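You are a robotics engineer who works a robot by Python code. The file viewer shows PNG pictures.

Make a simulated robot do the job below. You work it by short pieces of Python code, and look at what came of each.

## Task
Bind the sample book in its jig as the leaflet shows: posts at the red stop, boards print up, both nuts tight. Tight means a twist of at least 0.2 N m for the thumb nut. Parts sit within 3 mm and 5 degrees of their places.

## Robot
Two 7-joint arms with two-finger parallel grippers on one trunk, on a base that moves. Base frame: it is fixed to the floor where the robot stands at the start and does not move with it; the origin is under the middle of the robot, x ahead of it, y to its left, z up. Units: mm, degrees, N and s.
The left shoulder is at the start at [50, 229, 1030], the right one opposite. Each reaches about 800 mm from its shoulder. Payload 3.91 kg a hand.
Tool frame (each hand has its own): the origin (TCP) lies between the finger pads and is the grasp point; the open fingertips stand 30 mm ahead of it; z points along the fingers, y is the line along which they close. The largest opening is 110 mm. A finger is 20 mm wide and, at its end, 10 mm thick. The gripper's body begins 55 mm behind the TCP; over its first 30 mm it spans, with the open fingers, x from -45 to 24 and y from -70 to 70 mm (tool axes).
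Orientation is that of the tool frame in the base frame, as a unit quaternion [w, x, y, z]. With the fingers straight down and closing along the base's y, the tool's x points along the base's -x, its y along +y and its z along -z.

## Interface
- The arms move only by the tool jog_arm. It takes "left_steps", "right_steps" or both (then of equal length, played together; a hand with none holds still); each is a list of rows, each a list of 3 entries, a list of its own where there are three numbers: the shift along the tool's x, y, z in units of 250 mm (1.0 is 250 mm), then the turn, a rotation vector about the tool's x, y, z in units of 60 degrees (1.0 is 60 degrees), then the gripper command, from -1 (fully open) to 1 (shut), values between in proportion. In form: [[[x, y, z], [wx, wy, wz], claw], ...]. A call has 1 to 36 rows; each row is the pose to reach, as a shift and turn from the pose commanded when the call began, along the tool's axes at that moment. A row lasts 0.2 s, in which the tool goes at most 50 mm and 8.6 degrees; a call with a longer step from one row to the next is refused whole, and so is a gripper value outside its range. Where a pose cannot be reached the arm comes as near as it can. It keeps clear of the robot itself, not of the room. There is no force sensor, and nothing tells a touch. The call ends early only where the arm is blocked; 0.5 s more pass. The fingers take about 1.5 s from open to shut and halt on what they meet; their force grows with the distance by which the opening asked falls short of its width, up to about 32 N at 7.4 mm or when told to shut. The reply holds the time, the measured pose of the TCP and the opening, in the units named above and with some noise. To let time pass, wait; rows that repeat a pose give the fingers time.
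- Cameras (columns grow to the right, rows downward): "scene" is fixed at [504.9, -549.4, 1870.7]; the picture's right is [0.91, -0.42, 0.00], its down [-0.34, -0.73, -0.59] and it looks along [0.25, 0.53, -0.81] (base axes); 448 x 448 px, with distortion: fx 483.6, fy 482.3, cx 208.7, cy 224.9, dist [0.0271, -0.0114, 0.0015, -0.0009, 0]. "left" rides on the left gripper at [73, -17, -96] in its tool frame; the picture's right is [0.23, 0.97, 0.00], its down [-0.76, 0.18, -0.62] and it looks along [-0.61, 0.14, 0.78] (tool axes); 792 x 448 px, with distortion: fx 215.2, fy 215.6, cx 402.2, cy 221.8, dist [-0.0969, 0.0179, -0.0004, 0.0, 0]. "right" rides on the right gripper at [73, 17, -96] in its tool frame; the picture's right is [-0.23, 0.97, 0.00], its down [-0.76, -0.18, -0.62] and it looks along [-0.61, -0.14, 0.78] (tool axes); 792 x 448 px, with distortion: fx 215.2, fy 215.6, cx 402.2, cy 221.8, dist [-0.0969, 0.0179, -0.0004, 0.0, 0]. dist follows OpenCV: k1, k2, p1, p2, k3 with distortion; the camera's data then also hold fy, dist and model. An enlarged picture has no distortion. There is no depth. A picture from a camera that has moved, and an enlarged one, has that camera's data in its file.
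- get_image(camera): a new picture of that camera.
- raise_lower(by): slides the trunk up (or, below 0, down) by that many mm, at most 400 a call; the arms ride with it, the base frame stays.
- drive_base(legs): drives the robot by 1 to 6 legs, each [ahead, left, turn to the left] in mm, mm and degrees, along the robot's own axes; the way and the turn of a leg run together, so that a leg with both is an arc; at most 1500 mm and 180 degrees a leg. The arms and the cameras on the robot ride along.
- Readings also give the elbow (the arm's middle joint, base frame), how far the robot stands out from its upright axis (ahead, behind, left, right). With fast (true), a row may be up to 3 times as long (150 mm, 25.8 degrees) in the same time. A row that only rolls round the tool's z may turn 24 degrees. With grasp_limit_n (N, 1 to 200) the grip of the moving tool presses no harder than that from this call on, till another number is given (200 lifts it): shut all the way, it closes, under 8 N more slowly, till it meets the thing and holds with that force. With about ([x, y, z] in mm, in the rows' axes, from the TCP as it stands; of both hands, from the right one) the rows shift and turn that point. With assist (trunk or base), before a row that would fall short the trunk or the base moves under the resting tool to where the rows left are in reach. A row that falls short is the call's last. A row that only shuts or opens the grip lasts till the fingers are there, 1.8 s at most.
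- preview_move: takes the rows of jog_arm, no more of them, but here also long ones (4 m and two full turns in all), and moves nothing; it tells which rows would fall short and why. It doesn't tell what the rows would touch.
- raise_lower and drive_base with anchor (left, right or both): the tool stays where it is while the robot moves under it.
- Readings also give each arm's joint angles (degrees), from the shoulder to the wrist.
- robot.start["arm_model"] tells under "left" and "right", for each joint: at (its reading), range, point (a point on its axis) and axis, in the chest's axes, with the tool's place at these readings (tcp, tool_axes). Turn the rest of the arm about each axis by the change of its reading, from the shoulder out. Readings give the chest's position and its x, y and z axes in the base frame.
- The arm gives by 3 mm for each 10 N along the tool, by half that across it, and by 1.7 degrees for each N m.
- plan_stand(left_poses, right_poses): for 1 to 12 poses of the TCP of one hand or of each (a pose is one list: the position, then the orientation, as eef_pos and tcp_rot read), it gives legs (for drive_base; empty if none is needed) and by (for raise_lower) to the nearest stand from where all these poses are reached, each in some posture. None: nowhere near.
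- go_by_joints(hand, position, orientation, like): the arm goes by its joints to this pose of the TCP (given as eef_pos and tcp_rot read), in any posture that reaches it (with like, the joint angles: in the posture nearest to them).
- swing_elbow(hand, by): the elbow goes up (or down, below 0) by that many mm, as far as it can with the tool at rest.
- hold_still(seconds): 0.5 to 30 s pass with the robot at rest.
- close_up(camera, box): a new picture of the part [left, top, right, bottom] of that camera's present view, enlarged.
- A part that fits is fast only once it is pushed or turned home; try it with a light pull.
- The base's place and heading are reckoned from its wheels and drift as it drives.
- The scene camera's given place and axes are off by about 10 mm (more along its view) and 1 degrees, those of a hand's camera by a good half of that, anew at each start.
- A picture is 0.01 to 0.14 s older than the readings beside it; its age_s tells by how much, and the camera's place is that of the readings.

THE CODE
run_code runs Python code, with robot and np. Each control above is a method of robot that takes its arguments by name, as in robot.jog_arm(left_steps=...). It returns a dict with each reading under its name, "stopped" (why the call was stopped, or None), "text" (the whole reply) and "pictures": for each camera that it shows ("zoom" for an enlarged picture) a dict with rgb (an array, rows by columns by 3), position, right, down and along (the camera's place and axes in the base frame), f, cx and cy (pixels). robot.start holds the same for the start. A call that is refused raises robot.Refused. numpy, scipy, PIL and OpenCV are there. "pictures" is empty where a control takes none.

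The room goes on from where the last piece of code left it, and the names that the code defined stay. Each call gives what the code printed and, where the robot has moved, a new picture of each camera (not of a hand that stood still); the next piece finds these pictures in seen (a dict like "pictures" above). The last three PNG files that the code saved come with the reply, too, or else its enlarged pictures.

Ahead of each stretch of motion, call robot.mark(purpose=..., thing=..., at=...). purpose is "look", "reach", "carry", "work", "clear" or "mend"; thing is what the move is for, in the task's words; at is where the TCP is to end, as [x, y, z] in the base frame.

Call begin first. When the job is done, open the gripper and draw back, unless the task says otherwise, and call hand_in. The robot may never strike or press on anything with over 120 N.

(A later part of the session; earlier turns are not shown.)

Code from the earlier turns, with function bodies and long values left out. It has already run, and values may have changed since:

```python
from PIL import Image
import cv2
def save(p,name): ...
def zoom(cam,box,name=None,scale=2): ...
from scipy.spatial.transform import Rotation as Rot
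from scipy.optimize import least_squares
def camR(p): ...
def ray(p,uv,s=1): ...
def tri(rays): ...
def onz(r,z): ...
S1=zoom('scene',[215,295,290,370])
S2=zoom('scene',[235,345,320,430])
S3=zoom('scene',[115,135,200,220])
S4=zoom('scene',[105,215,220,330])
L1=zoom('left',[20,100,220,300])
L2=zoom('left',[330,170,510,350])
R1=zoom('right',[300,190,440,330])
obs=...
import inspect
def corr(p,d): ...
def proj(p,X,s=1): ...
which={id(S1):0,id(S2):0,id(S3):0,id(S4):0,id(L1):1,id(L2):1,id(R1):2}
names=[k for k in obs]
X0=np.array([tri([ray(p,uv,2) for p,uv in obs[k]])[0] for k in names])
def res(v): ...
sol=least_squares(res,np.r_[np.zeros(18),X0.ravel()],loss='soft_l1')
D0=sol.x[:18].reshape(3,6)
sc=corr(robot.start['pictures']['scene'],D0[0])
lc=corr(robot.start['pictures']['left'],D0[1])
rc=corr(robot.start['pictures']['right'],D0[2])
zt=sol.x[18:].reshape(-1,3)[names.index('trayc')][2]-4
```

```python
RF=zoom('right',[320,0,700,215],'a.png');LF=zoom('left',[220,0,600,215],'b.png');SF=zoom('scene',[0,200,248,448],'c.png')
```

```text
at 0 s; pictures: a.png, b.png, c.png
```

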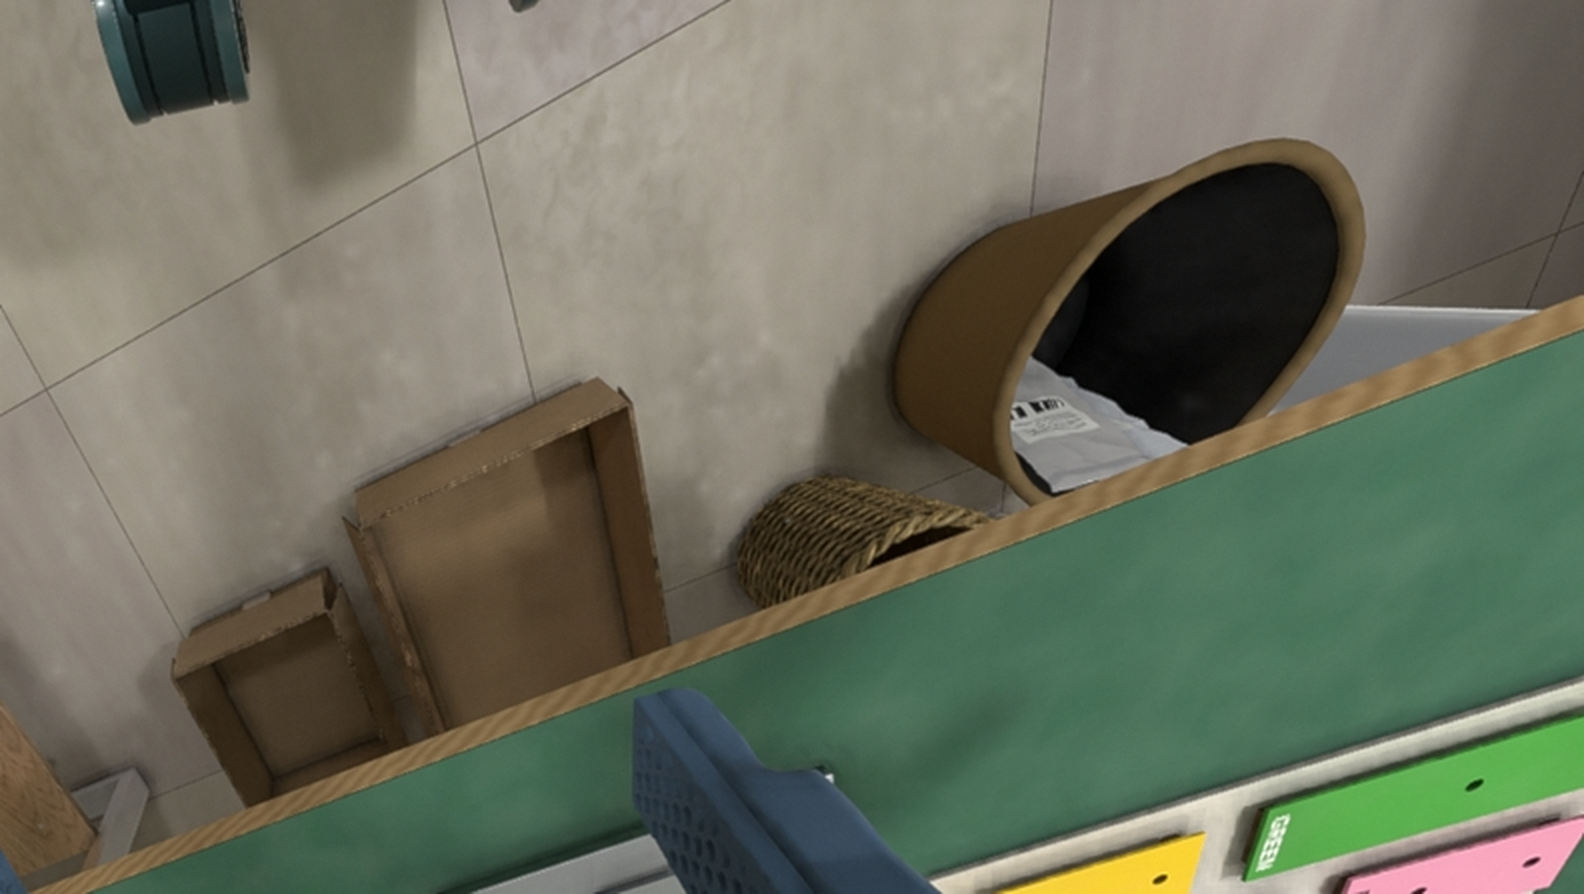

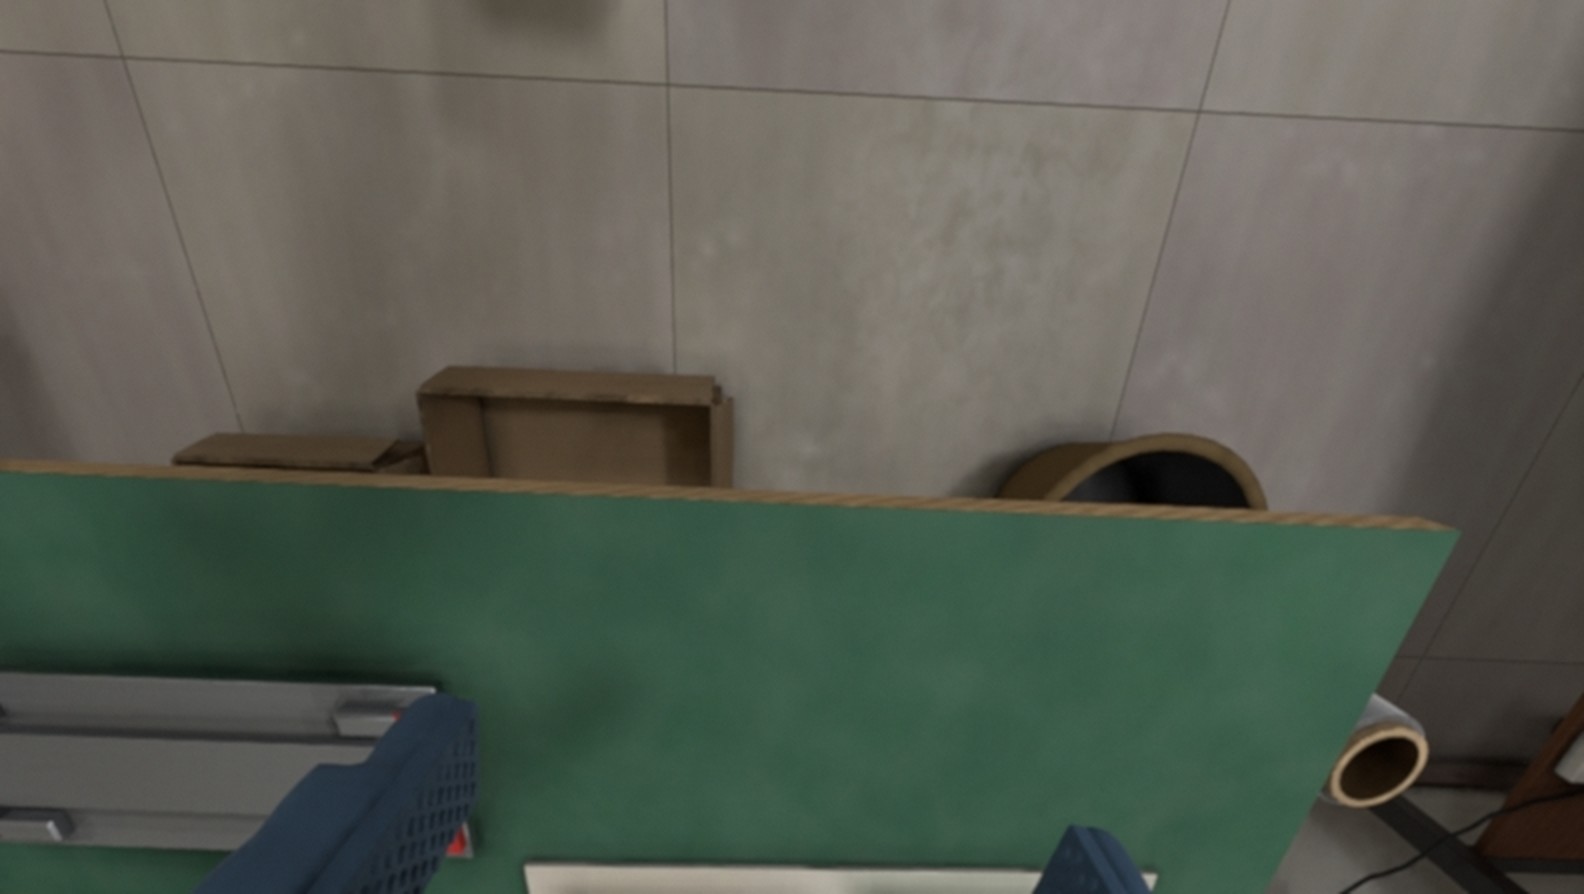

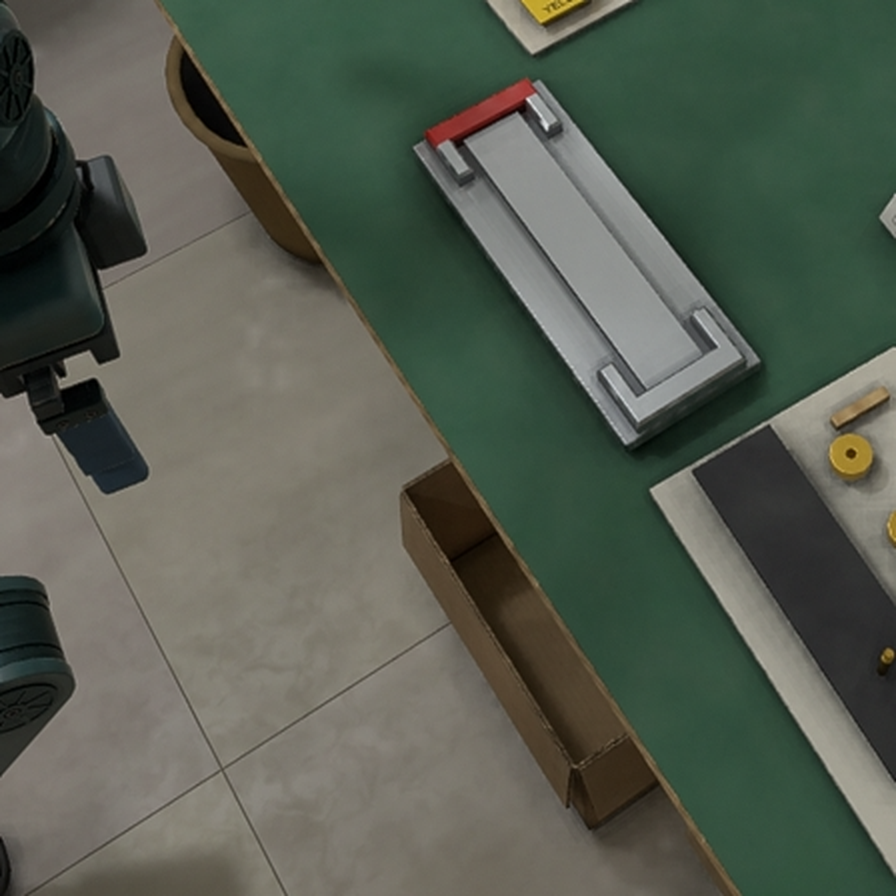

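```python
RFc=corr(RF,D0[2]);LFc=corr(LF,D0[1]);SFc=corr(SF,D0[0])
print('box floor R',[onz(ray(RFc,u,2),0) for u in[(357,492),(598,378),(188,635),(325,570),(897,380),(1000,235),(740,560),(830,478)]])
print('box floor L',[onz(ray(LFc,u,2),0) for u in[(450,367),(712,377),(214,434)]])
print('box top',tri([ray(RFc,(630,403),2),ray(LFc,(722,400),2),ray(SFc,(402,490),2)]),tri([ray(RFc,(358,527),2),ray(LFc,(419,393),2),ray(SFc,(572,768),2)]))
print('bin rim',tri([ray(RFc,(1270,142),2),ray(LFc,(1170,436),2)]))
print('wheel',[onz(ray(RFc,u,2),z) for u in[(138,122),(246,98),(522,10)] for z in (0,80,160)])
print('tiles',tri([ray(RFc,(477,144),2),ray(LFc,(667,85),2),ray(SFc,(221,768),2)]),tri([ray(RFc,(48,389),2),ray(LFc,(124,57),2)]))
SB=zoom('scene',[75,80,250,225],'a.png'); SBc=corr(SB,D0[0])
holes={'green':[(52,167),(75,193)],'pink':[(114,139),(137,164)],'teal':[(174,112),(197,137)],'red':[(231,87),(254,110)],'yellow':[(145,270),(171,300)],'purple':[(178,209),(204,237)],'orange':[(277,218),(304,245)],'blue':[(305,158),(332,185)]}
for k,v in holes.items(): print(k,[onz(ray(SBc,u),892.8) for u in v])
S4c=corr(S4,D0[0])
print('jig',[onz(ray(S4c,u,2),890) for u in[(78,197),(350,57),(823,657),(537,838)]])
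print('jig bed',[onz(ray(S4c,u,2),897) for u in[(187,185),(304,124),(580,715),(700,645)]])
```

```text
box floor R [array([566.24, -81.93,   0.  ]), array([504.17, 261.84,   0.  ]), array([ 707.36, -389.37,    0.  ]), array([ 660.12, -151.66,    0.  ]), array([596.12, 655.76,   0.  ]), array([465.3 , 748.33,   0.  ]), array([787.61, 469.63,   0.  ]), array([700.37, 586.27,  -0.  ])]
box floor L [array([ 568.63, -120.63,    0.  ]), array([504.45, 220.39,   0.  ]), array([ 717.68, -443.32,   -0.  ])]
box top (array([512.08, 245.09, 198.71]), [1.6, 3.0, 4.5]) (array([570.25, -85.53, 219.19]), [5.8, 3.6, 2.6])
bin rim (array([417.97, 653.09, 434.49]), [10.1, 10.1])
wheel [array([ 138.49, -249.24,    0.  ]), array([ 150.92, -238.08,   80.  ]), array([ 163.35, -226.92,  160.  ]), array([ 147.3, -122.9,    0. ]), array([ 159.17, -119.69,   80.  ]), array([ 171.05, -116.49,  160.  ]), array([149.16, 187.48,   0.  ]), array([160.92, 171.15,  80.  ]), array([172.68, 154.81, 160.  ])]
tiles (array([250.18, 125.7 ,   6.98]), [7.3, 2.4, 5.3]) (array([ 355.29, -461.36,    6.66]), [3.6, 3.6])
green [array([668.74, 538.72, 892.8 ]), array([679.63, 487.93, 892.8 ])]
pink [array([747.77, 555.08, 892.8 ]), array([758.04, 504.52, 892.8 ])]
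teal [array([827.4 , 571.41, 892.8 ]), array([836.5 , 519.55, 892.8 ])]
red [array([905.7 , 586.44, 892.8 ]), array([914.97, 536.63, 892.8 ])]
yellow [array([711.59, 346.49, 892.8 ]), array([722.02, 295.57, 892.8 ])]
purple [array([775.27, 417.89, 892.8 ]), array([785.97, 366.31, 892.8 ])]
orange [array([869.44, 360.73, 892.8 ]), array([879.99, 311.32, 892.8 ])]
blue [array([936.51, 436.3 , 892.8 ]), array([946.29, 383.47, 892.8 ])]
jig [array([597.22, 147.46, 890.  ]), array([694.21, 163.82, 890.  ]), array([741.73, -94.83, 890.  ]), array([ 644.95, -112.94,  890.  ])]
jig bed [array([628.91, 132.85, 897.  ]), array([670.28, 139.91, 897.  ]), array([669.49, -86.22, 897.  ]), array([709.49, -79.99, 897.  ])]
at 0 s; pictures: a.png
```

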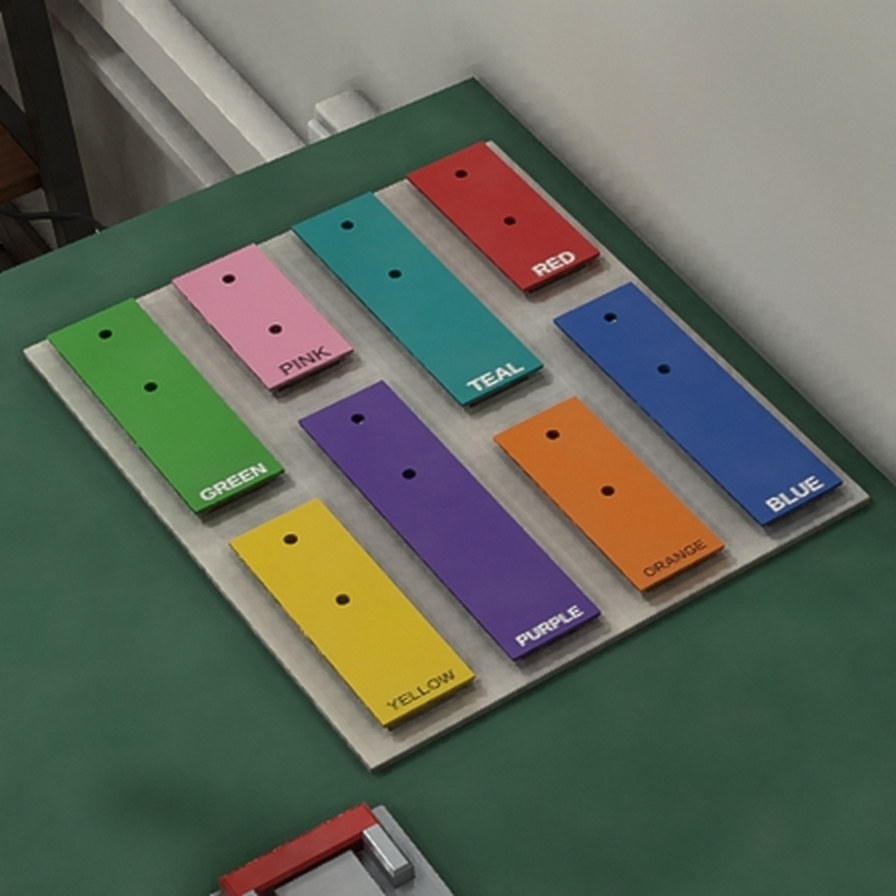

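```python
SW=zoom('scene',[60,0,200,140],'a.png');LW=zoom('left',[480,160,680,273],'b.png')
th=np.radians(11); U=np.array([np.cos(th),np.sin(th),0]);W=np.array([-np.sin(th),np.cos(th),0])
def Rdown(yaw): # tool x points along heading yaw (deg), z down
    a=np.radians(yaw); x=np.array([np.cos(a),np.sin(a),0]); z=np.array([0,0,-1.]); return np.array([x,np.cross(z,x),z]).T
def q_of(R): q=Rot.from_matrix(R).as_quat(); return [float(q[3]),*map(float,q[:3])]
def R_of(q): return Rot.from_quat([q[1],q[2],q[3],q[0]]).as_matrix()
def pose(p,R): return [*map(float,p),*q_of(R)]
for yaw in (101,-79):
    Lp=[pose(p,Rdown(yaw)) for p in [(912,545,920),(950,370,920),(680,490,920),(660,70,940),(912,545,990),(950,370,990)]]
    Rp=[pose(p,Rdown(yaw)) for p in [(805,-320,920),(762,-177,920),(700,-280,920),(660,70,940)]]
    print(robot.plan_stand(left_poses=Lp,right_poses=Rp)['text'])
    print(robot.plan_stand(left_poses=Lp)['text'])
    print(robot.plan_stand(right_poses=Rp)['text'])
```

```text
legs: None
by: None
legs: [[225.0, 450.0, 0.0], [0.0, 0.0, -90.0]]
by: 100.0
legs: [[225.0, -75.0, 0.0], [0.0, 0.0, 15.0]]
by: 0.0
legs: None
by: None
legs: [[225.0, 450.0, 0.0], [0.0, 0.0, -90.0]]
by: 100.0
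legs: [[225.0, -75.0, 0.0], [0.0, 0.0, 15.0]]
by: 0.0
at 0 s; pictures: scene, a.png, b.png
```

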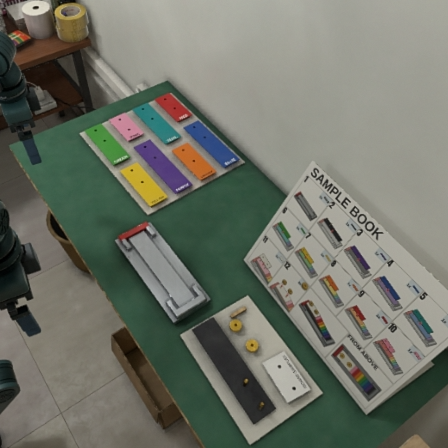

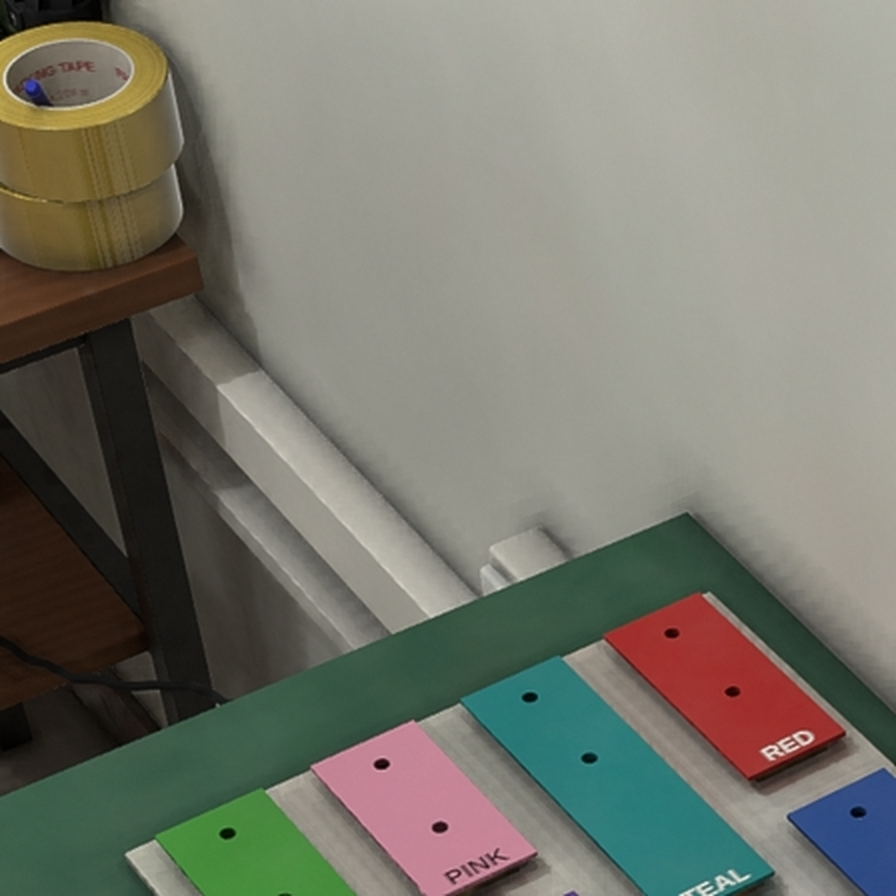

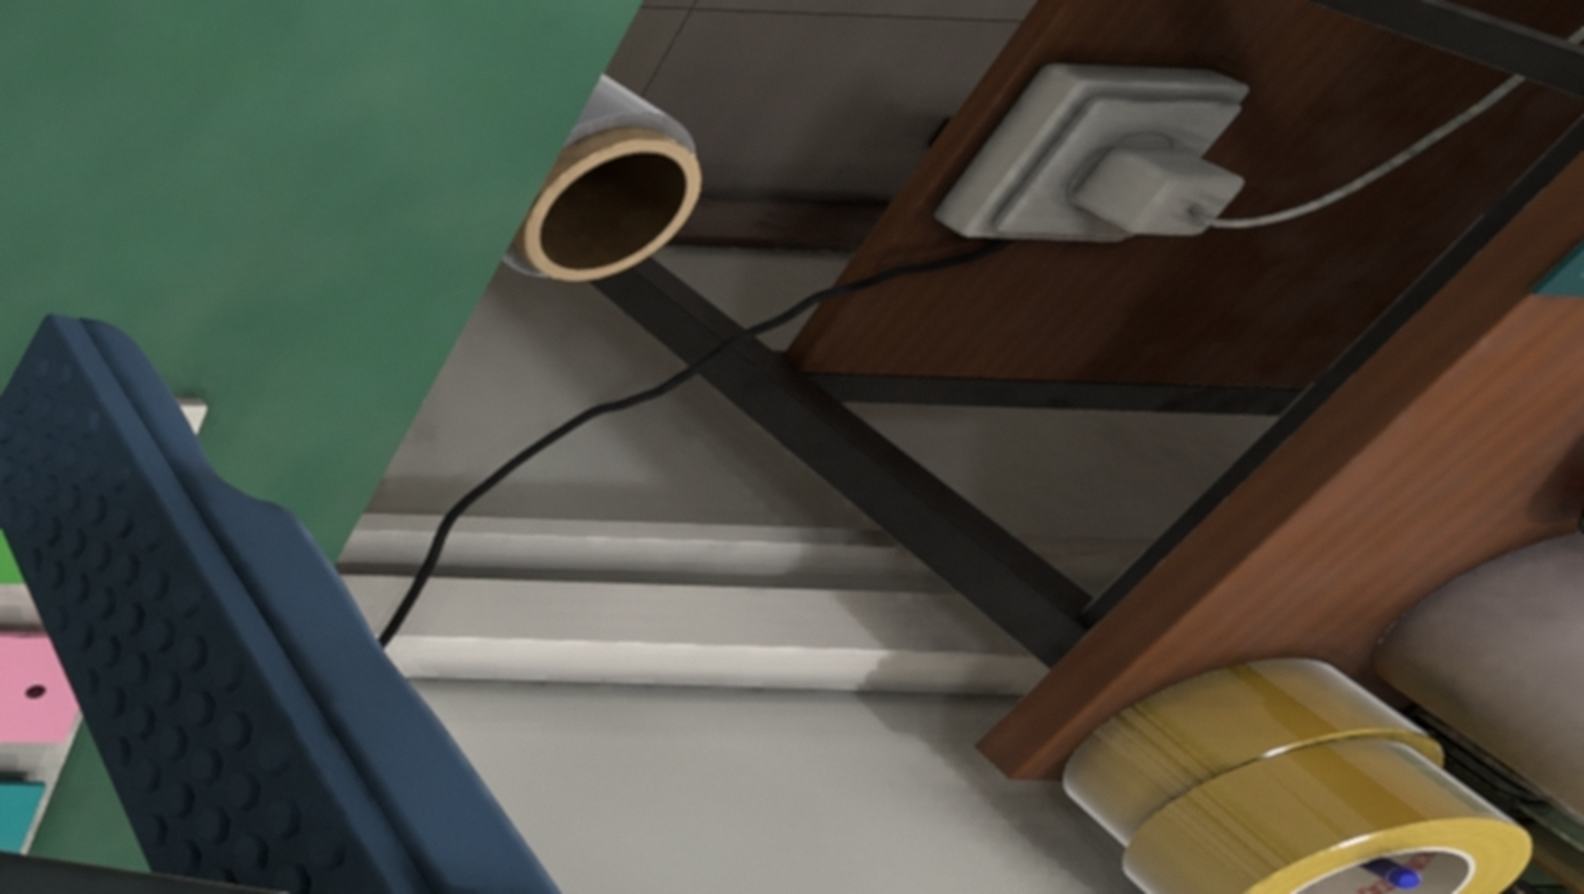

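```python
SWc=corr(SW,D0[0]);LWc=corr(LW,D0[1])
def plane(p,a,b,s=2):
    o,d1=ray(p,a,s);_,d2=ray(p,b,s);n=np.cross(d1,d2);n/=np.linalg.norm(n);return n,n@o
n1,c1=plane(SWc,(262,370),(475,595));n2,c2=plane(LWc,(410,678),(1020,694))
d=np.cross(n1,n2);d/=np.linalg.norm(d);print(d,np.degrees(np.arctan2(-d[0],d[1])))
X=np.linalg.solve([n1,n2,W],[c1,c2,700]);print(X,X@U)
print('table corner',onz(ray(SWc,(688,513),2),878),onz(ray(SWc,(688,513),2),878)@U, 'floor/wall',onz(ray(LWc,(780,200),2),0)@U)
AM=robot.start['arm_model']
def fk(h,q,full=False):
    m=AM[h];R=np.eye(3);t=np.zeros(3);pts=[]
    for i in range(7):
        a=np.array(m['axis'][i]);a=a/np.linalg.norm(a);p=np.array(m['point'][i])
        pts.append(R@p+t)
        Ri=Rot.from_rotvec(a*np.radians(q[i]-m['at'][i])).as_matrix()
        t=R@(p-Ri@p)+t;R=R@Ri
    P=R@np.array(m['tcp'])+t;Rt=R@np.array(m['tool_axes']).T
    return (P,Rt,np.array(pts)) if full else (P,Rt)
for h in('left','right'):
    print(h,fk(h,[0,0,0,2,0,0,0],True))
```

```text
[-0.17  0.99 -0.02] 9.83572782376048
[921.76 892.27 645.63] 1075.0806653982745
table corner [953.58 688.35 878.  ] 1067.4042125395943 floor/wall 1062.2415734482192
left (array([  67.16,  229.02, -800.41]), array([[-1.  , -0.  ,  0.04],
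       [-0.  ,  1.  ,  0.  ],
       [-0.04,  0.  , -1.  ]]), array([[  50.  ,  164.6 ,    0.  ],
       [  50.  ,  229.  ,    0.  ],
       [  50.05,  229.01,  -93.01],
       [  70.05,  228.95, -310.  ],
       [  53.45,  228.97, -406.62],
       [  60.56,  228.99, -610.52],
       [  62.44,  229.  , -665.49]]))
right (array([  66.99, -228.89, -800.44]), array([[-1.  ,  0.  ,  0.03],
       [ 0.  ,  1.  , -0.  ],
       [-0.03, -0.  , -1.  ]]), array([[  50.  , -164.6 ,    0.  ],
       [  50.  , -229.  ,    0.  ],
       [  50.04, -228.96,  -93.01],
       [  70.  , -228.96, -310.  ],
       [  53.41, -228.9 , -406.68],
       [  60.42, -228.9 , -610.56],
       [  62.34, -228.88, -665.52]]))
at 0 s; pictures: none, as the robot has not moved
```

```python
def nominal_mount(h):
    p=robot.start['pictures'][h]; Rt=R_of(robot.start[h+'_tcp_rot']); 
    return Rt.T@camR(p), Rt.T@(p['position']-np.array(robot.start[h+'_eef_pos']))
for h in('left','right'): print(nominal_mount(h))
def toolcam(h,p,d=np.zeros(6)):
    q=dict(p); s=1 if h=='right' else -1
    al=np.array([-0.6073,-0.1420*s,0.7817]); al/=np.linalg.norm(al); ri=np.array([-0.2275*s,0.9738,0]); ri-=al*(ri@al); ri/=np.linalg.norm(ri)
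    q['right']=ri;q['along']=al;q['down']=np.cross(al,ri);q['position']=np.array([73,17*s,-96.])
    return corr(q,d)
tr=toolcam('right',robot.start['pictures']['right'],D0[2])
def onax(r,ax,v):
    o,d=r; return o+d*(v-o[ax])/d[ax]
for u in [(212,310),(585,262),(168,376),(637,340),(183,380),(625,348),(120,447),(725,447)]:
    print(u,onax(ray(tr,u),0,24),onax(ray(tr,u),2,-55))
zoom('right',[170,150,470,320],'a.png');zoom('right',[420,140,720,310],'b.png');zoom('scene',[0,20,150,170],'c.png')
```

```text
(array([[ 0.23, -0.76, -0.61],
       [ 0.97,  0.18,  0.14],
       [-0.  , -0.62,  0.78]]), array([ 74.03, -16.45, -94.8 ]))
(array([[-0.23, -0.76, -0.61],
       [ 0.97, -0.18, -0.14],
       [-0.  , -0.62,  0.78]]), array([ 73.02,  14.36, -95.88]))
(212, 310) [ 24.   -55.46 -60.4 ] [ 16.26 -67.65 -55.  ]
(585, 262) [ 24.    55.01 -61.32] [ 14.68  62.01 -55.  ]
(168, 376) [ 24.   -54.87 -79.46] [ -58.7  -184.13  -55.  ]
(637, 340) [ 24.    53.1  -79.95] [-63.41 115.29 -55.  ]
(183, 380) [ 24.   -48.64 -80.48] [ -68.88 -181.61  -55.  ]
(625, 348) [ 24.    50.2  -80.93] [-73.97 113.9  -55.  ]
(120, 447) [ 24.   -52.66 -91.15] [ -706.37 -1160.28   -55.  ]
(725, 447) [ 24.    52.04 -92.14] [-1274.55   946.64   -55.  ]
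at 0 s; pictures: a.png, b.png, c.png
```

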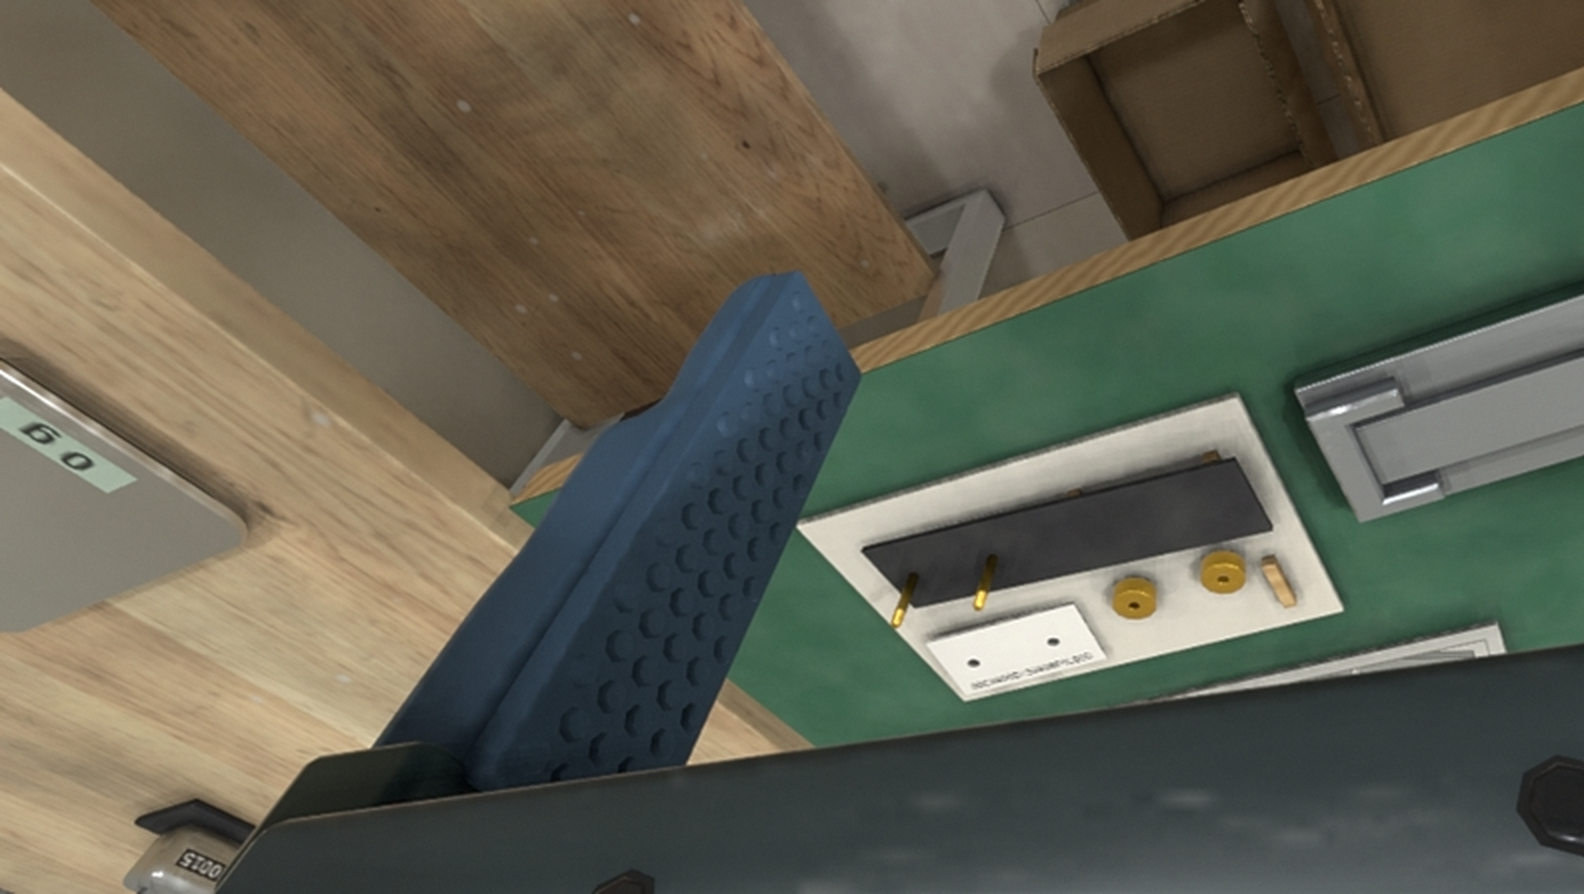

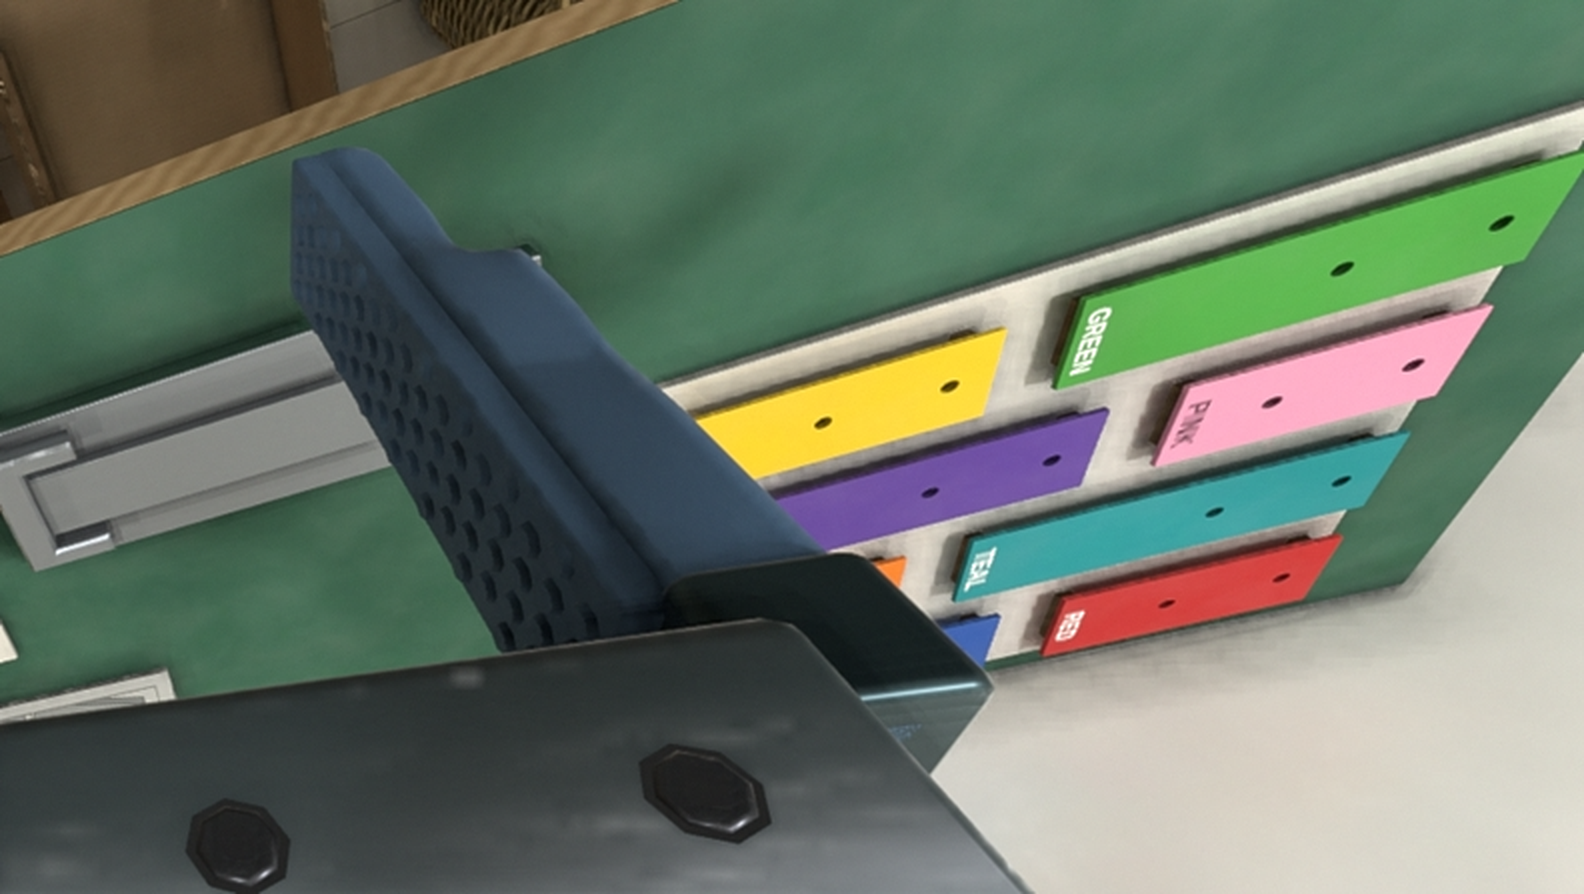

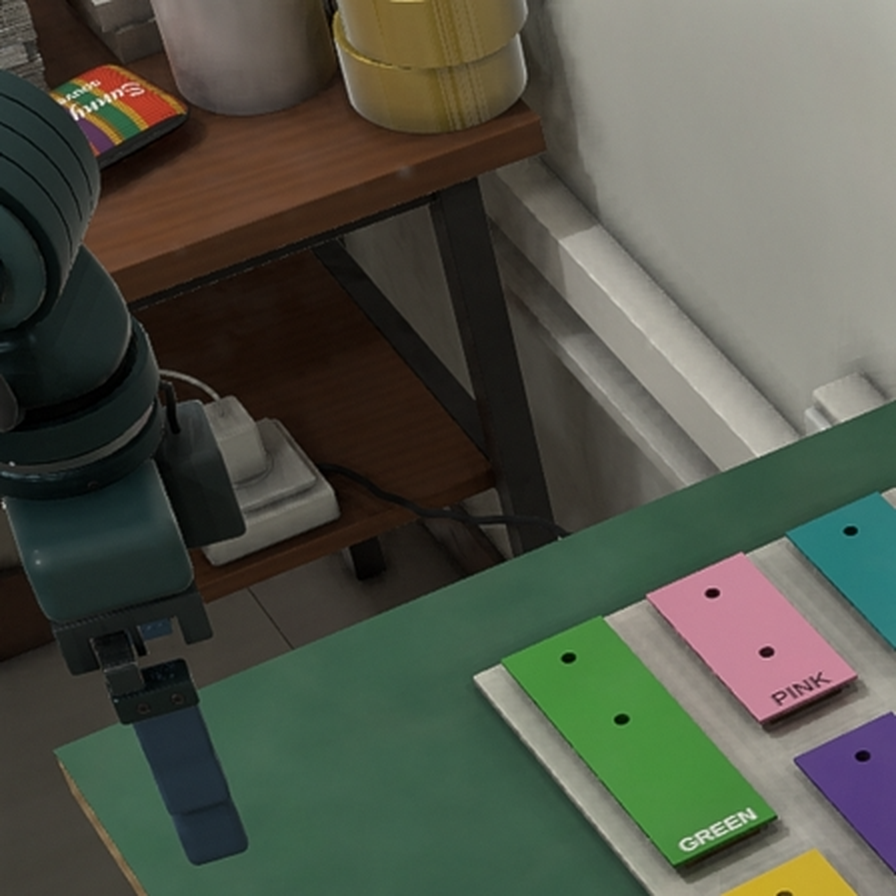

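```python
def Rz(a): return Rot.from_euler('z',a,degrees=True).as_matrix()
Lt={'red':(914,540),'blue':(946,385),'green':(679,490),'yellow':(722,297),'jig':(661,75)}
Rtg={'cover':(806,-312),'nut1':(762,-177),'nut2':(773,-232),'back':(700,-250),'jigm':(670,25),'post1':(653,117)}
box=np.array([[504,245],[568,-85]])
def foot(x,y,h,fr=175,hw=250,bk=295):
    c=np.array([[fr,hw],[fr,-hw],[-bk,-hw],[-bk,hw]]); return c@Rz(h)[:2,:2].T+[x,y]
def segd(p,a,b):
    t=np.clip((p-a)@(b-a)/((b-a)@(b-a)),0,1);return np.linalg.norm(p-a-t*(b-a))
def clear(x,y,h):
    F=foot(x,y,h); d=min(segd(p,F[i],F[(i+1)%4]) for p in box for i in range(4))
    d=min(d,min(segd(p,box[0],box[1]) for p in F))
    Rm=Rz(h)[:2,:2]; loc=(box-[x,y])@Rm
    if any(l[0]<175 and abs(l[1])<250 for l in loc): d=-d
    return d
out=[]
for h in range(-40,12,5):
  best=None
  for x in range(200,400,5):
    for y in range(0,330,10):
        if clear(x,y,h)<45: continue
        if (foot(x,y,h)@U[:2]).max()>560: continue
        sl=Rz(h)[:2,:2]@[50,229]+[x,y]; sr=Rz(h)[:2,:2]@[50,-229]+[x,y]
        dl=max(np.linalg.norm(sl-p) for p in Lt.values()); dr=max(np.linalg.norm(sr-p) for p in Rtg.values())
        c=max(dl,dr)
        if best is None or c<best[0]: best=(round(c),x,y,h,round(dl),round(dr),round(clear(x,y,h)),foot(x,y,h)[0],np.array([x,y])@U[:2])
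  print(best)
```

```text
(785, 210, 240, -40, 551, 785, 47, array([504.75, 319.02]), np.float64(251.9358674143802))
(751, 215, 220, -35, 559, 751, 47, array([501.75, 324.41]), np.float64(253.02782342408761))
(683, 200, 0, -30, 666, 683, 49, array([476.55, 129.01]), np.float64(196.3254366895328))
(661, 205, 20, -25, 658, 661, 48, array([469.26, 172.62]), np.float64(205.049752514302))
(644, 210, 60, -20, 644, 643, 45, array([459.95, 235.07]), np.float64(217.59024824660213))
(608, 240, 110, -15, 608, 607, 45, array([473.74, 306.19]), np.float64(256.5795135188593))
(591, 270, 190, -10, 587, 591, 46, array([485.75, 405.81]), np.float64(301.2930486524128))
(598, 280, 210, -5, 598, 574, 45, array([476.12, 443.8 ]), np.float64(314.92550039442034))
(616, 280, 140, 0, 616, 526, 49, array([455., 390.]), np.float64(301.56887071806216))
(625, 295, 100, 5, 625, 480, 46, array([447.55, 364.3 ]), np.float64(308.6609186547154))
(634, 305, 100, 10, 634, 456, 46, array([433.93, 376.59]), np.float64(318.477190489192))
at 0 s; pictures: none, as the robot has not moved
```

```python
import time
for (x,y,h) in [(300,225,-15),(225,225,-15),(300,150,0),(300,225,0),(300,300,-15),(225,150,-15),(300,75,15),(375,75,15)]:
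    sl=Rz(h)[:2,:2]@[50,229]+[x,y]; sr=Rz(h)[:2,:2]@[50,-229]+[x,y]
    def pp(s,a): return pose([*(s+580*np.array([np.cos(np.radians(h+a)),np.sin(np.radians(h+a))])),920],Rdown(h))
    t=time.time()
    r=robot.plan_stand(left_poses=[pp(sl,30),pp(sl,0)],right_poses=[pp(sr,-30),pp(sr,0)])
    print((x,y,h),round(clear(x,y,h)),r['text'].replace('\n',' '),round(time.time()-t,1))
```

```text
(300, 225, -15) 17 legs: None by: None 0.4
(225, 225, -15) 89 legs: None by: None 0.7
(300, 150, 0) 29 legs: None by: None 0.4
(300, 225, 0) 29 legs: None by: None 0.4
(300, 300, -15) 36 legs: None by: None 0.4
(225, 150, -15) 70 legs: None by: None 0.4
(300, 75, 15) 42 legs: None by: None 0.4
(375, 75, 15) -6 legs: None by: None 0.4
at 0 s; pictures: scene
```

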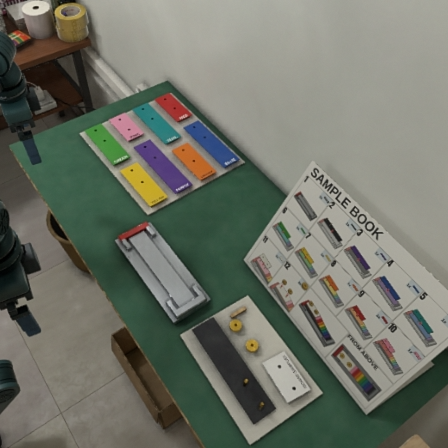

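```python
def probe(x,y,h,rad,z=920):
    sl=Rz(h)[:2,:2]@[50,229]+[x,y]; sr=Rz(h)[:2,:2]@[50,-229]+[x,y]
    def pp(s,a): return pose([*(s+rad*np.array([np.cos(np.radians(h+a)),np.sin(np.radians(h+a))])),z],Rdown(h))
    r=robot.plan_stand(left_poses=[pp(sl,30),pp(sl,0)],right_poses=[pp(sr,-30),pp(sr,0)])
    return r['text'].replace('\n',' ')
for rad in (520,540,560,580,590,600,610): print(rad,probe(0,0,0,rad),'|',probe(150,0,0,rad))
for s in [(300,225,-15),(225,225,-15),(300,150,0),(300,225,0),(300,300,-15),(225,150,-15),(300,75,15),(375,75,15),(225,150,0)]:
    print(s,[probe(*s,rad) for rad in (540,560)])
```

```text
520 legs: [[75.0, 0.0, 0.0]] by: 0.0 | legs: [[225.0, -75.0, 0.0]] by: 0.0
540 legs: [[75.0, 0.0, 0.0]] by: 0.0 | legs: [[225.0, -75.0, 0.0]] by: 0.0
560 legs: [[150.0, 0.0, 0.0]] by: 0.0 | legs: [[225.0, -75.0, 0.0]] by: 100.0
580 legs: [[150.0, 0.0, 0.0]] by: 0.0 | legs: [[225.0, -75.0, 0.0]] by: 100.0
590 legs: [[150.0, 0.0, 0.0]] by: 0.0 | legs: [[225.0, -75.0, 0.0]] by: 100.0
600 legs: [[150.0, 0.0, 0.0]] by: 0.0 | legs: None by: None
610 legs: [[150.0, 0.0, 0.0]] by: 0.0 | legs: None by: None
(300, 225, -15) ['legs: None by: None', 'legs: None by: None']
(225, 225, -15) ['legs: None by: None', 'legs: None by: None']
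(300, 150, 0) ['legs: None by: None', 'legs: None by: None']
(300, 225, 0) ['legs: None by: None', 'legs: None by: None']
(300, 300, -15) ['legs: None by: None', 'legs: None by: None']
(225, 150, -15) ['legs: None by: None', 'legs: None by: None']
(300, 75, 15) ['legs: None by: None', 'legs: None by: None']
(375, 75, 15) ['legs: None by: None', 'legs: None by: None']
(225, 150, 0) ['legs: None by: None', 'legs: None by: None']
at 0 s; pictures: scene
```

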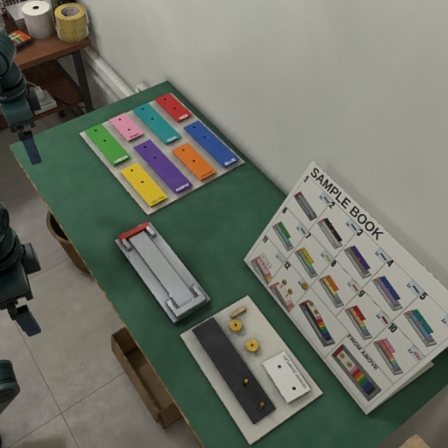

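```python
from scipy.ndimage import map_coordinates, gaussian_filter
SC=[]
for bx in [(78,110),(110,85),(150,85),(110,145),(160,125),(175,125),(110,215),(140,255),(178,290),(215,295),(205,335),(215,372),(250,345)]:
    SC.append(zoom('scene',[bx[0],bx[1],bx[0]+75,bx[1]+75]))
H0={'right':[zoom('right',b) for b in ([300,215,432,290],[400,180,532,255],[560,165,740,267],[560,200,700,280])],
    'left':[zoom('left',b) for b in ([20,135,220,248],[170,140,330,230],[335,195,505,291])]}
def sample(img,uv):
    return np.stack([map_coordinates(img[...,c],[uv[...,1],uv[...,0]],order=1,mode='nearest') for c in range(3)],-1)
def prep(p):
    if '_f' not in p: p['_f']=gaussian_filter(p['rgb'].astype(float),(0.8,0.8,0))
    return p['_f']
def blob(p,uv,rad):
    "centre of a dark hole of pixel radius about rad near uv; ellipse by half-level of colour distance"
    img=prep(p);Hh,Ww=img.shape[:2]
    if not(rad*2<uv[0]<Ww-rad*2 and rad*2<uv[1]<Hh-rad*2): return None
    c=np.array(uv,float);a=np.linspace(0,2*np.pi,48,endpoint=False);dirs=np.stack([np.cos(a),np.sin(a)],1)
    # darkest spot near
    g=gaussian_filter(img.sum(2),rad*0.4);x0,y0=int(c[0]),int(c[1]);w=int(rad*2.0)
    sub=g[max(0,y0-w):y0+w+1,max(0,x0-w):x0+w+1];iy,ix=np.unravel_index(sub.argmin(),sub.shape);c=np.array([ix+max(0,x0-w),iy+max(0,y0-w)],float)
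    for it in range(3):
        t=np.linspace(0,rad*1.9,80);pr=sample(img,c+dirs[:,None]*t[None,:,None])
        bg=np.median(pr[:,-6:].reshape(-1,3),0);dist=np.linalg.norm(pr-bg,axis=2);mx=np.median(dist[:,:5])
        if mx<25: return None
        pts=[]
        for i in range(len(a)):
            d=dist[i];j=np.where(d<mx*0.2)[0]
            if not len(j) or j[0]<3: continue
            j=j[0];gr=-np.gradient(d);lo=max(0,j-int(3.5/(t[1]))-1);k=lo+gr[lo:j+1].argmax()
            ww=gr[max(0,k-4):k+5].clip(0)**3;tt=(t[max(0,k-4):k+5]*ww).sum()/(ww.sum()+1e-9);pts.append(c+dirs[i]*tt)
        if len(pts)<36: return None
        pts=np.array(pts,np.float32);e=cv2.fitEllipse(pts);c=np.array(e[0])
    return c,np.array(e[1]),pts
def overlay(p,pts=(),lines=(),name='a.png',s=2,crop=None):
    im=cv2.resize(p['rgb'],None,fx=s,fy=s,interpolation=cv2.INTER_CUBIC)
    f=lambda u:tuple(int(round(((x+0.5)*s-0.5)*16)) for x in u)
    for u in pts:
        if np.all(np.abs(u)<5000): cv2.circle(im,f(u),24,(255,0,255),-1,cv2.LINE_AA,4)
    for L in lines:
        for a,b in zip(L[:-1],L[1:]):
            if np.all(np.abs([a,b])<5000): cv2.line(im,f(a),f(b),(0,255,255),1,cv2.LINE_AA,4)
    if crop: im=im[crop[1]:crop[3],crop[0]:crop[2]]
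    if name: Image.fromarray(im).save(name)
    return im
PT={}
for k,v in holes.items():
    for i,u in enumerate(v): PT[k+str(i+1)]=onz(ray(SBc,u),892.8)
Pq=dict(zip(names,sol.x[18:].reshape(-1,3)))
PT['cover1']=Pq['ch2'];PT['cover2']=Pq['ch1'];PT['nutA']=Pq['nut1'];PT['nutB']=Pq['nut2']
def find_holes(p,pc,keys=None):
    out={}
    for k,X in PT.items():
        if keys and k not in keys: continue
        dep=(X-pc['position'])@pc['along']
        if dep<30: continue
        uv=proj(pc,X);rad=3.8*p['f']/dep*(1 if p['rgb'].shape[1]==448 else 1.15)
        b=blob(p,uv,rad)
        if b is not None and 0.6*rad<b[1].max()/2<1.6*rad: out[k]=b
    return out
ims=[]
for p in SC:
    o=find_holes(p,corr(p,D0[0]));p['holes']=o
    print({k:(np.round(b[0]-proj(corr(p,D0[0]),PT[k]),1).tolist(),round(b[1].max()/p['f']*((PT[k]-p['position'])@p['along']),2)) for k,b in o.items()})
for h,d in(('left',D0[1]),('right',D0[2])):
    for p in H0[h]:
        o=find_holes(p,corr(p,d));p['holes']=o
        print(h,{k:np.round(b[0]-proj(corr(p,d),PT[k]),1).tolist() for k,b in o.items()})
        ims.append(overlay(p,[b[0] for b in o.values()],name=None,s=1))
Image.fromarray(np.vstack([np.hstack(ims[0:2]),np.hstack(ims[2:4]),np.hstack(ims[5:7])])).save('a.png')
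```

```text
{'green1': ([1.0, -0.2], np.float64(7.51)), 'green2': ([0.4, 0.5], np.float64(7.52)), 'pink1': ([0.4, 0.2], np.float64(7.6)), 'pink2': ([1.2, 0.9], np.float64(7.53)), 'yellow1': ([0.1, -1.3], np.float64(7.43)), 'yellow2': ([0.4, -1.1], np.float64(7.38)), 'purple1': ([1.5, -0.0], np.float64(7.52))}
{'pink1': ([0.4, 0.5], np.float64(7.62)), 'pink2': ([1.2, 1.2], np.float64(7.52)), 'teal1': ([-1.3, 1.0], np.float64(7.27)), 'teal2': ([0.8, -0.4], np.float64(7.39)), 'red1': ([-1.2, -0.6], np.float64(7.17)), 'red2': ([2.0, 0.4], np.float64(7.1)), 'purple1': ([1.7, 0.4], np.float64(7.35))}
{'red1': ([-1.5, -0.8], np.float64(7.1)), 'red2': ([1.7, 0.3], np.float64(7.29)), 'orange1': ([-2.0, -2.2], np.float64(7.32)), 'blue1': ([-0.1, 1.0], np.float64(7.38)), 'blue2': ([-0.2, -1.6], np.float64(7.28))}
{'yellow1': ([0.0, -1.4], np.float64(7.4)), 'yellow2': ([0.3, -1.1], np.float64(7.41)), 'purple2': ([0.6, -0.4], np.float64(7.42))}
{'orange1': ([-1.9, -2.1], np.float64(7.29)), 'orange2': ([-0.7, 0.3], np.float64(7.39)), 'blue2': ([-0.3, -1.6], np.float64(7.29))}
{'orange1': ([-2.0, -2.1], np.float64(7.26)), 'orange2': ([-0.7, 0.3], np.float64(7.39)), 'blue2': ([-0.2, -1.6], np.float64(7.36))}
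{}
{}
{'nutA': ([-0.2, 0.3], np.float64(6.7))}
{'cover2': ([0.4, 0.6], np.float64(7.78)), 'nutA': ([-0.3, 0.4], np.float64(6.7)), 'nutB': ([-0.4, 0.4], np.float64(6.73))}
{'nutB': ([-0.7, 0.2], np.float64(6.7))}
{}
{'cover1': ([-0.2, -0.3], np.float64(7.88)), 'cover2': ([0.1, 0.4], np.float64(7.75))}
left {'cover1': [-0.2, 1.4], 'cover2': [1.2, 0.8], 'nutA': [2.1, 0.2], 'nutB': [1.4, 0.2]}
left {'nutA': [2.1, 0.1]}
left {'green2': [0.2, -0.9], 'pink1': [0.6, -0.9], 'pink2': [-1.0, -0.6], 'yellow1': [1.0, 0.7], 'yellow2': [0.0, 1.0], 'purple1': [-0.7, 0.5], 'purple2': [-0.2, 0.5]}
right {'cover1': [-0.4, 0.7], 'cover2': [-0.3, -0.2], 'nutA': [-0.2, 0.7], 'nutB': [-0.5, 0.4]}
right {}
right {'green1': [13.7, 2.4], 'green2': [10.9, 2.2], 'pink1': [10.2, 2.2], 'pink2': [6.6, 2.9], 'teal1': [8.3, 1.0], 'teal2': [6.7, 2.3], 'red1': [7.7, 0.8], 'red2': [3.7, 2.0], 'yellow1': [7.2, 2.9], 'yellow2': [5.3, 3.1], 'purple1': [5.0, 3.2], 'purple2': [4.9, 2.7]}
right {'pink1': [12.8, 3.2], 'pink2': [8.5, 4.0], 'teal1': [10.4, 1.8], 'teal2': [8.6, 3.4], 'red1': [9.9, 1.7], 'red2': [4.4, 3.4], 'yellow1': [9.1, 4.0], 'yellow2': [6.8, 4.2], 'purple1': [6.3, 4.5], 'purple2': [5.9, 4.1]}
at 0 s; pictures: a.png
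```

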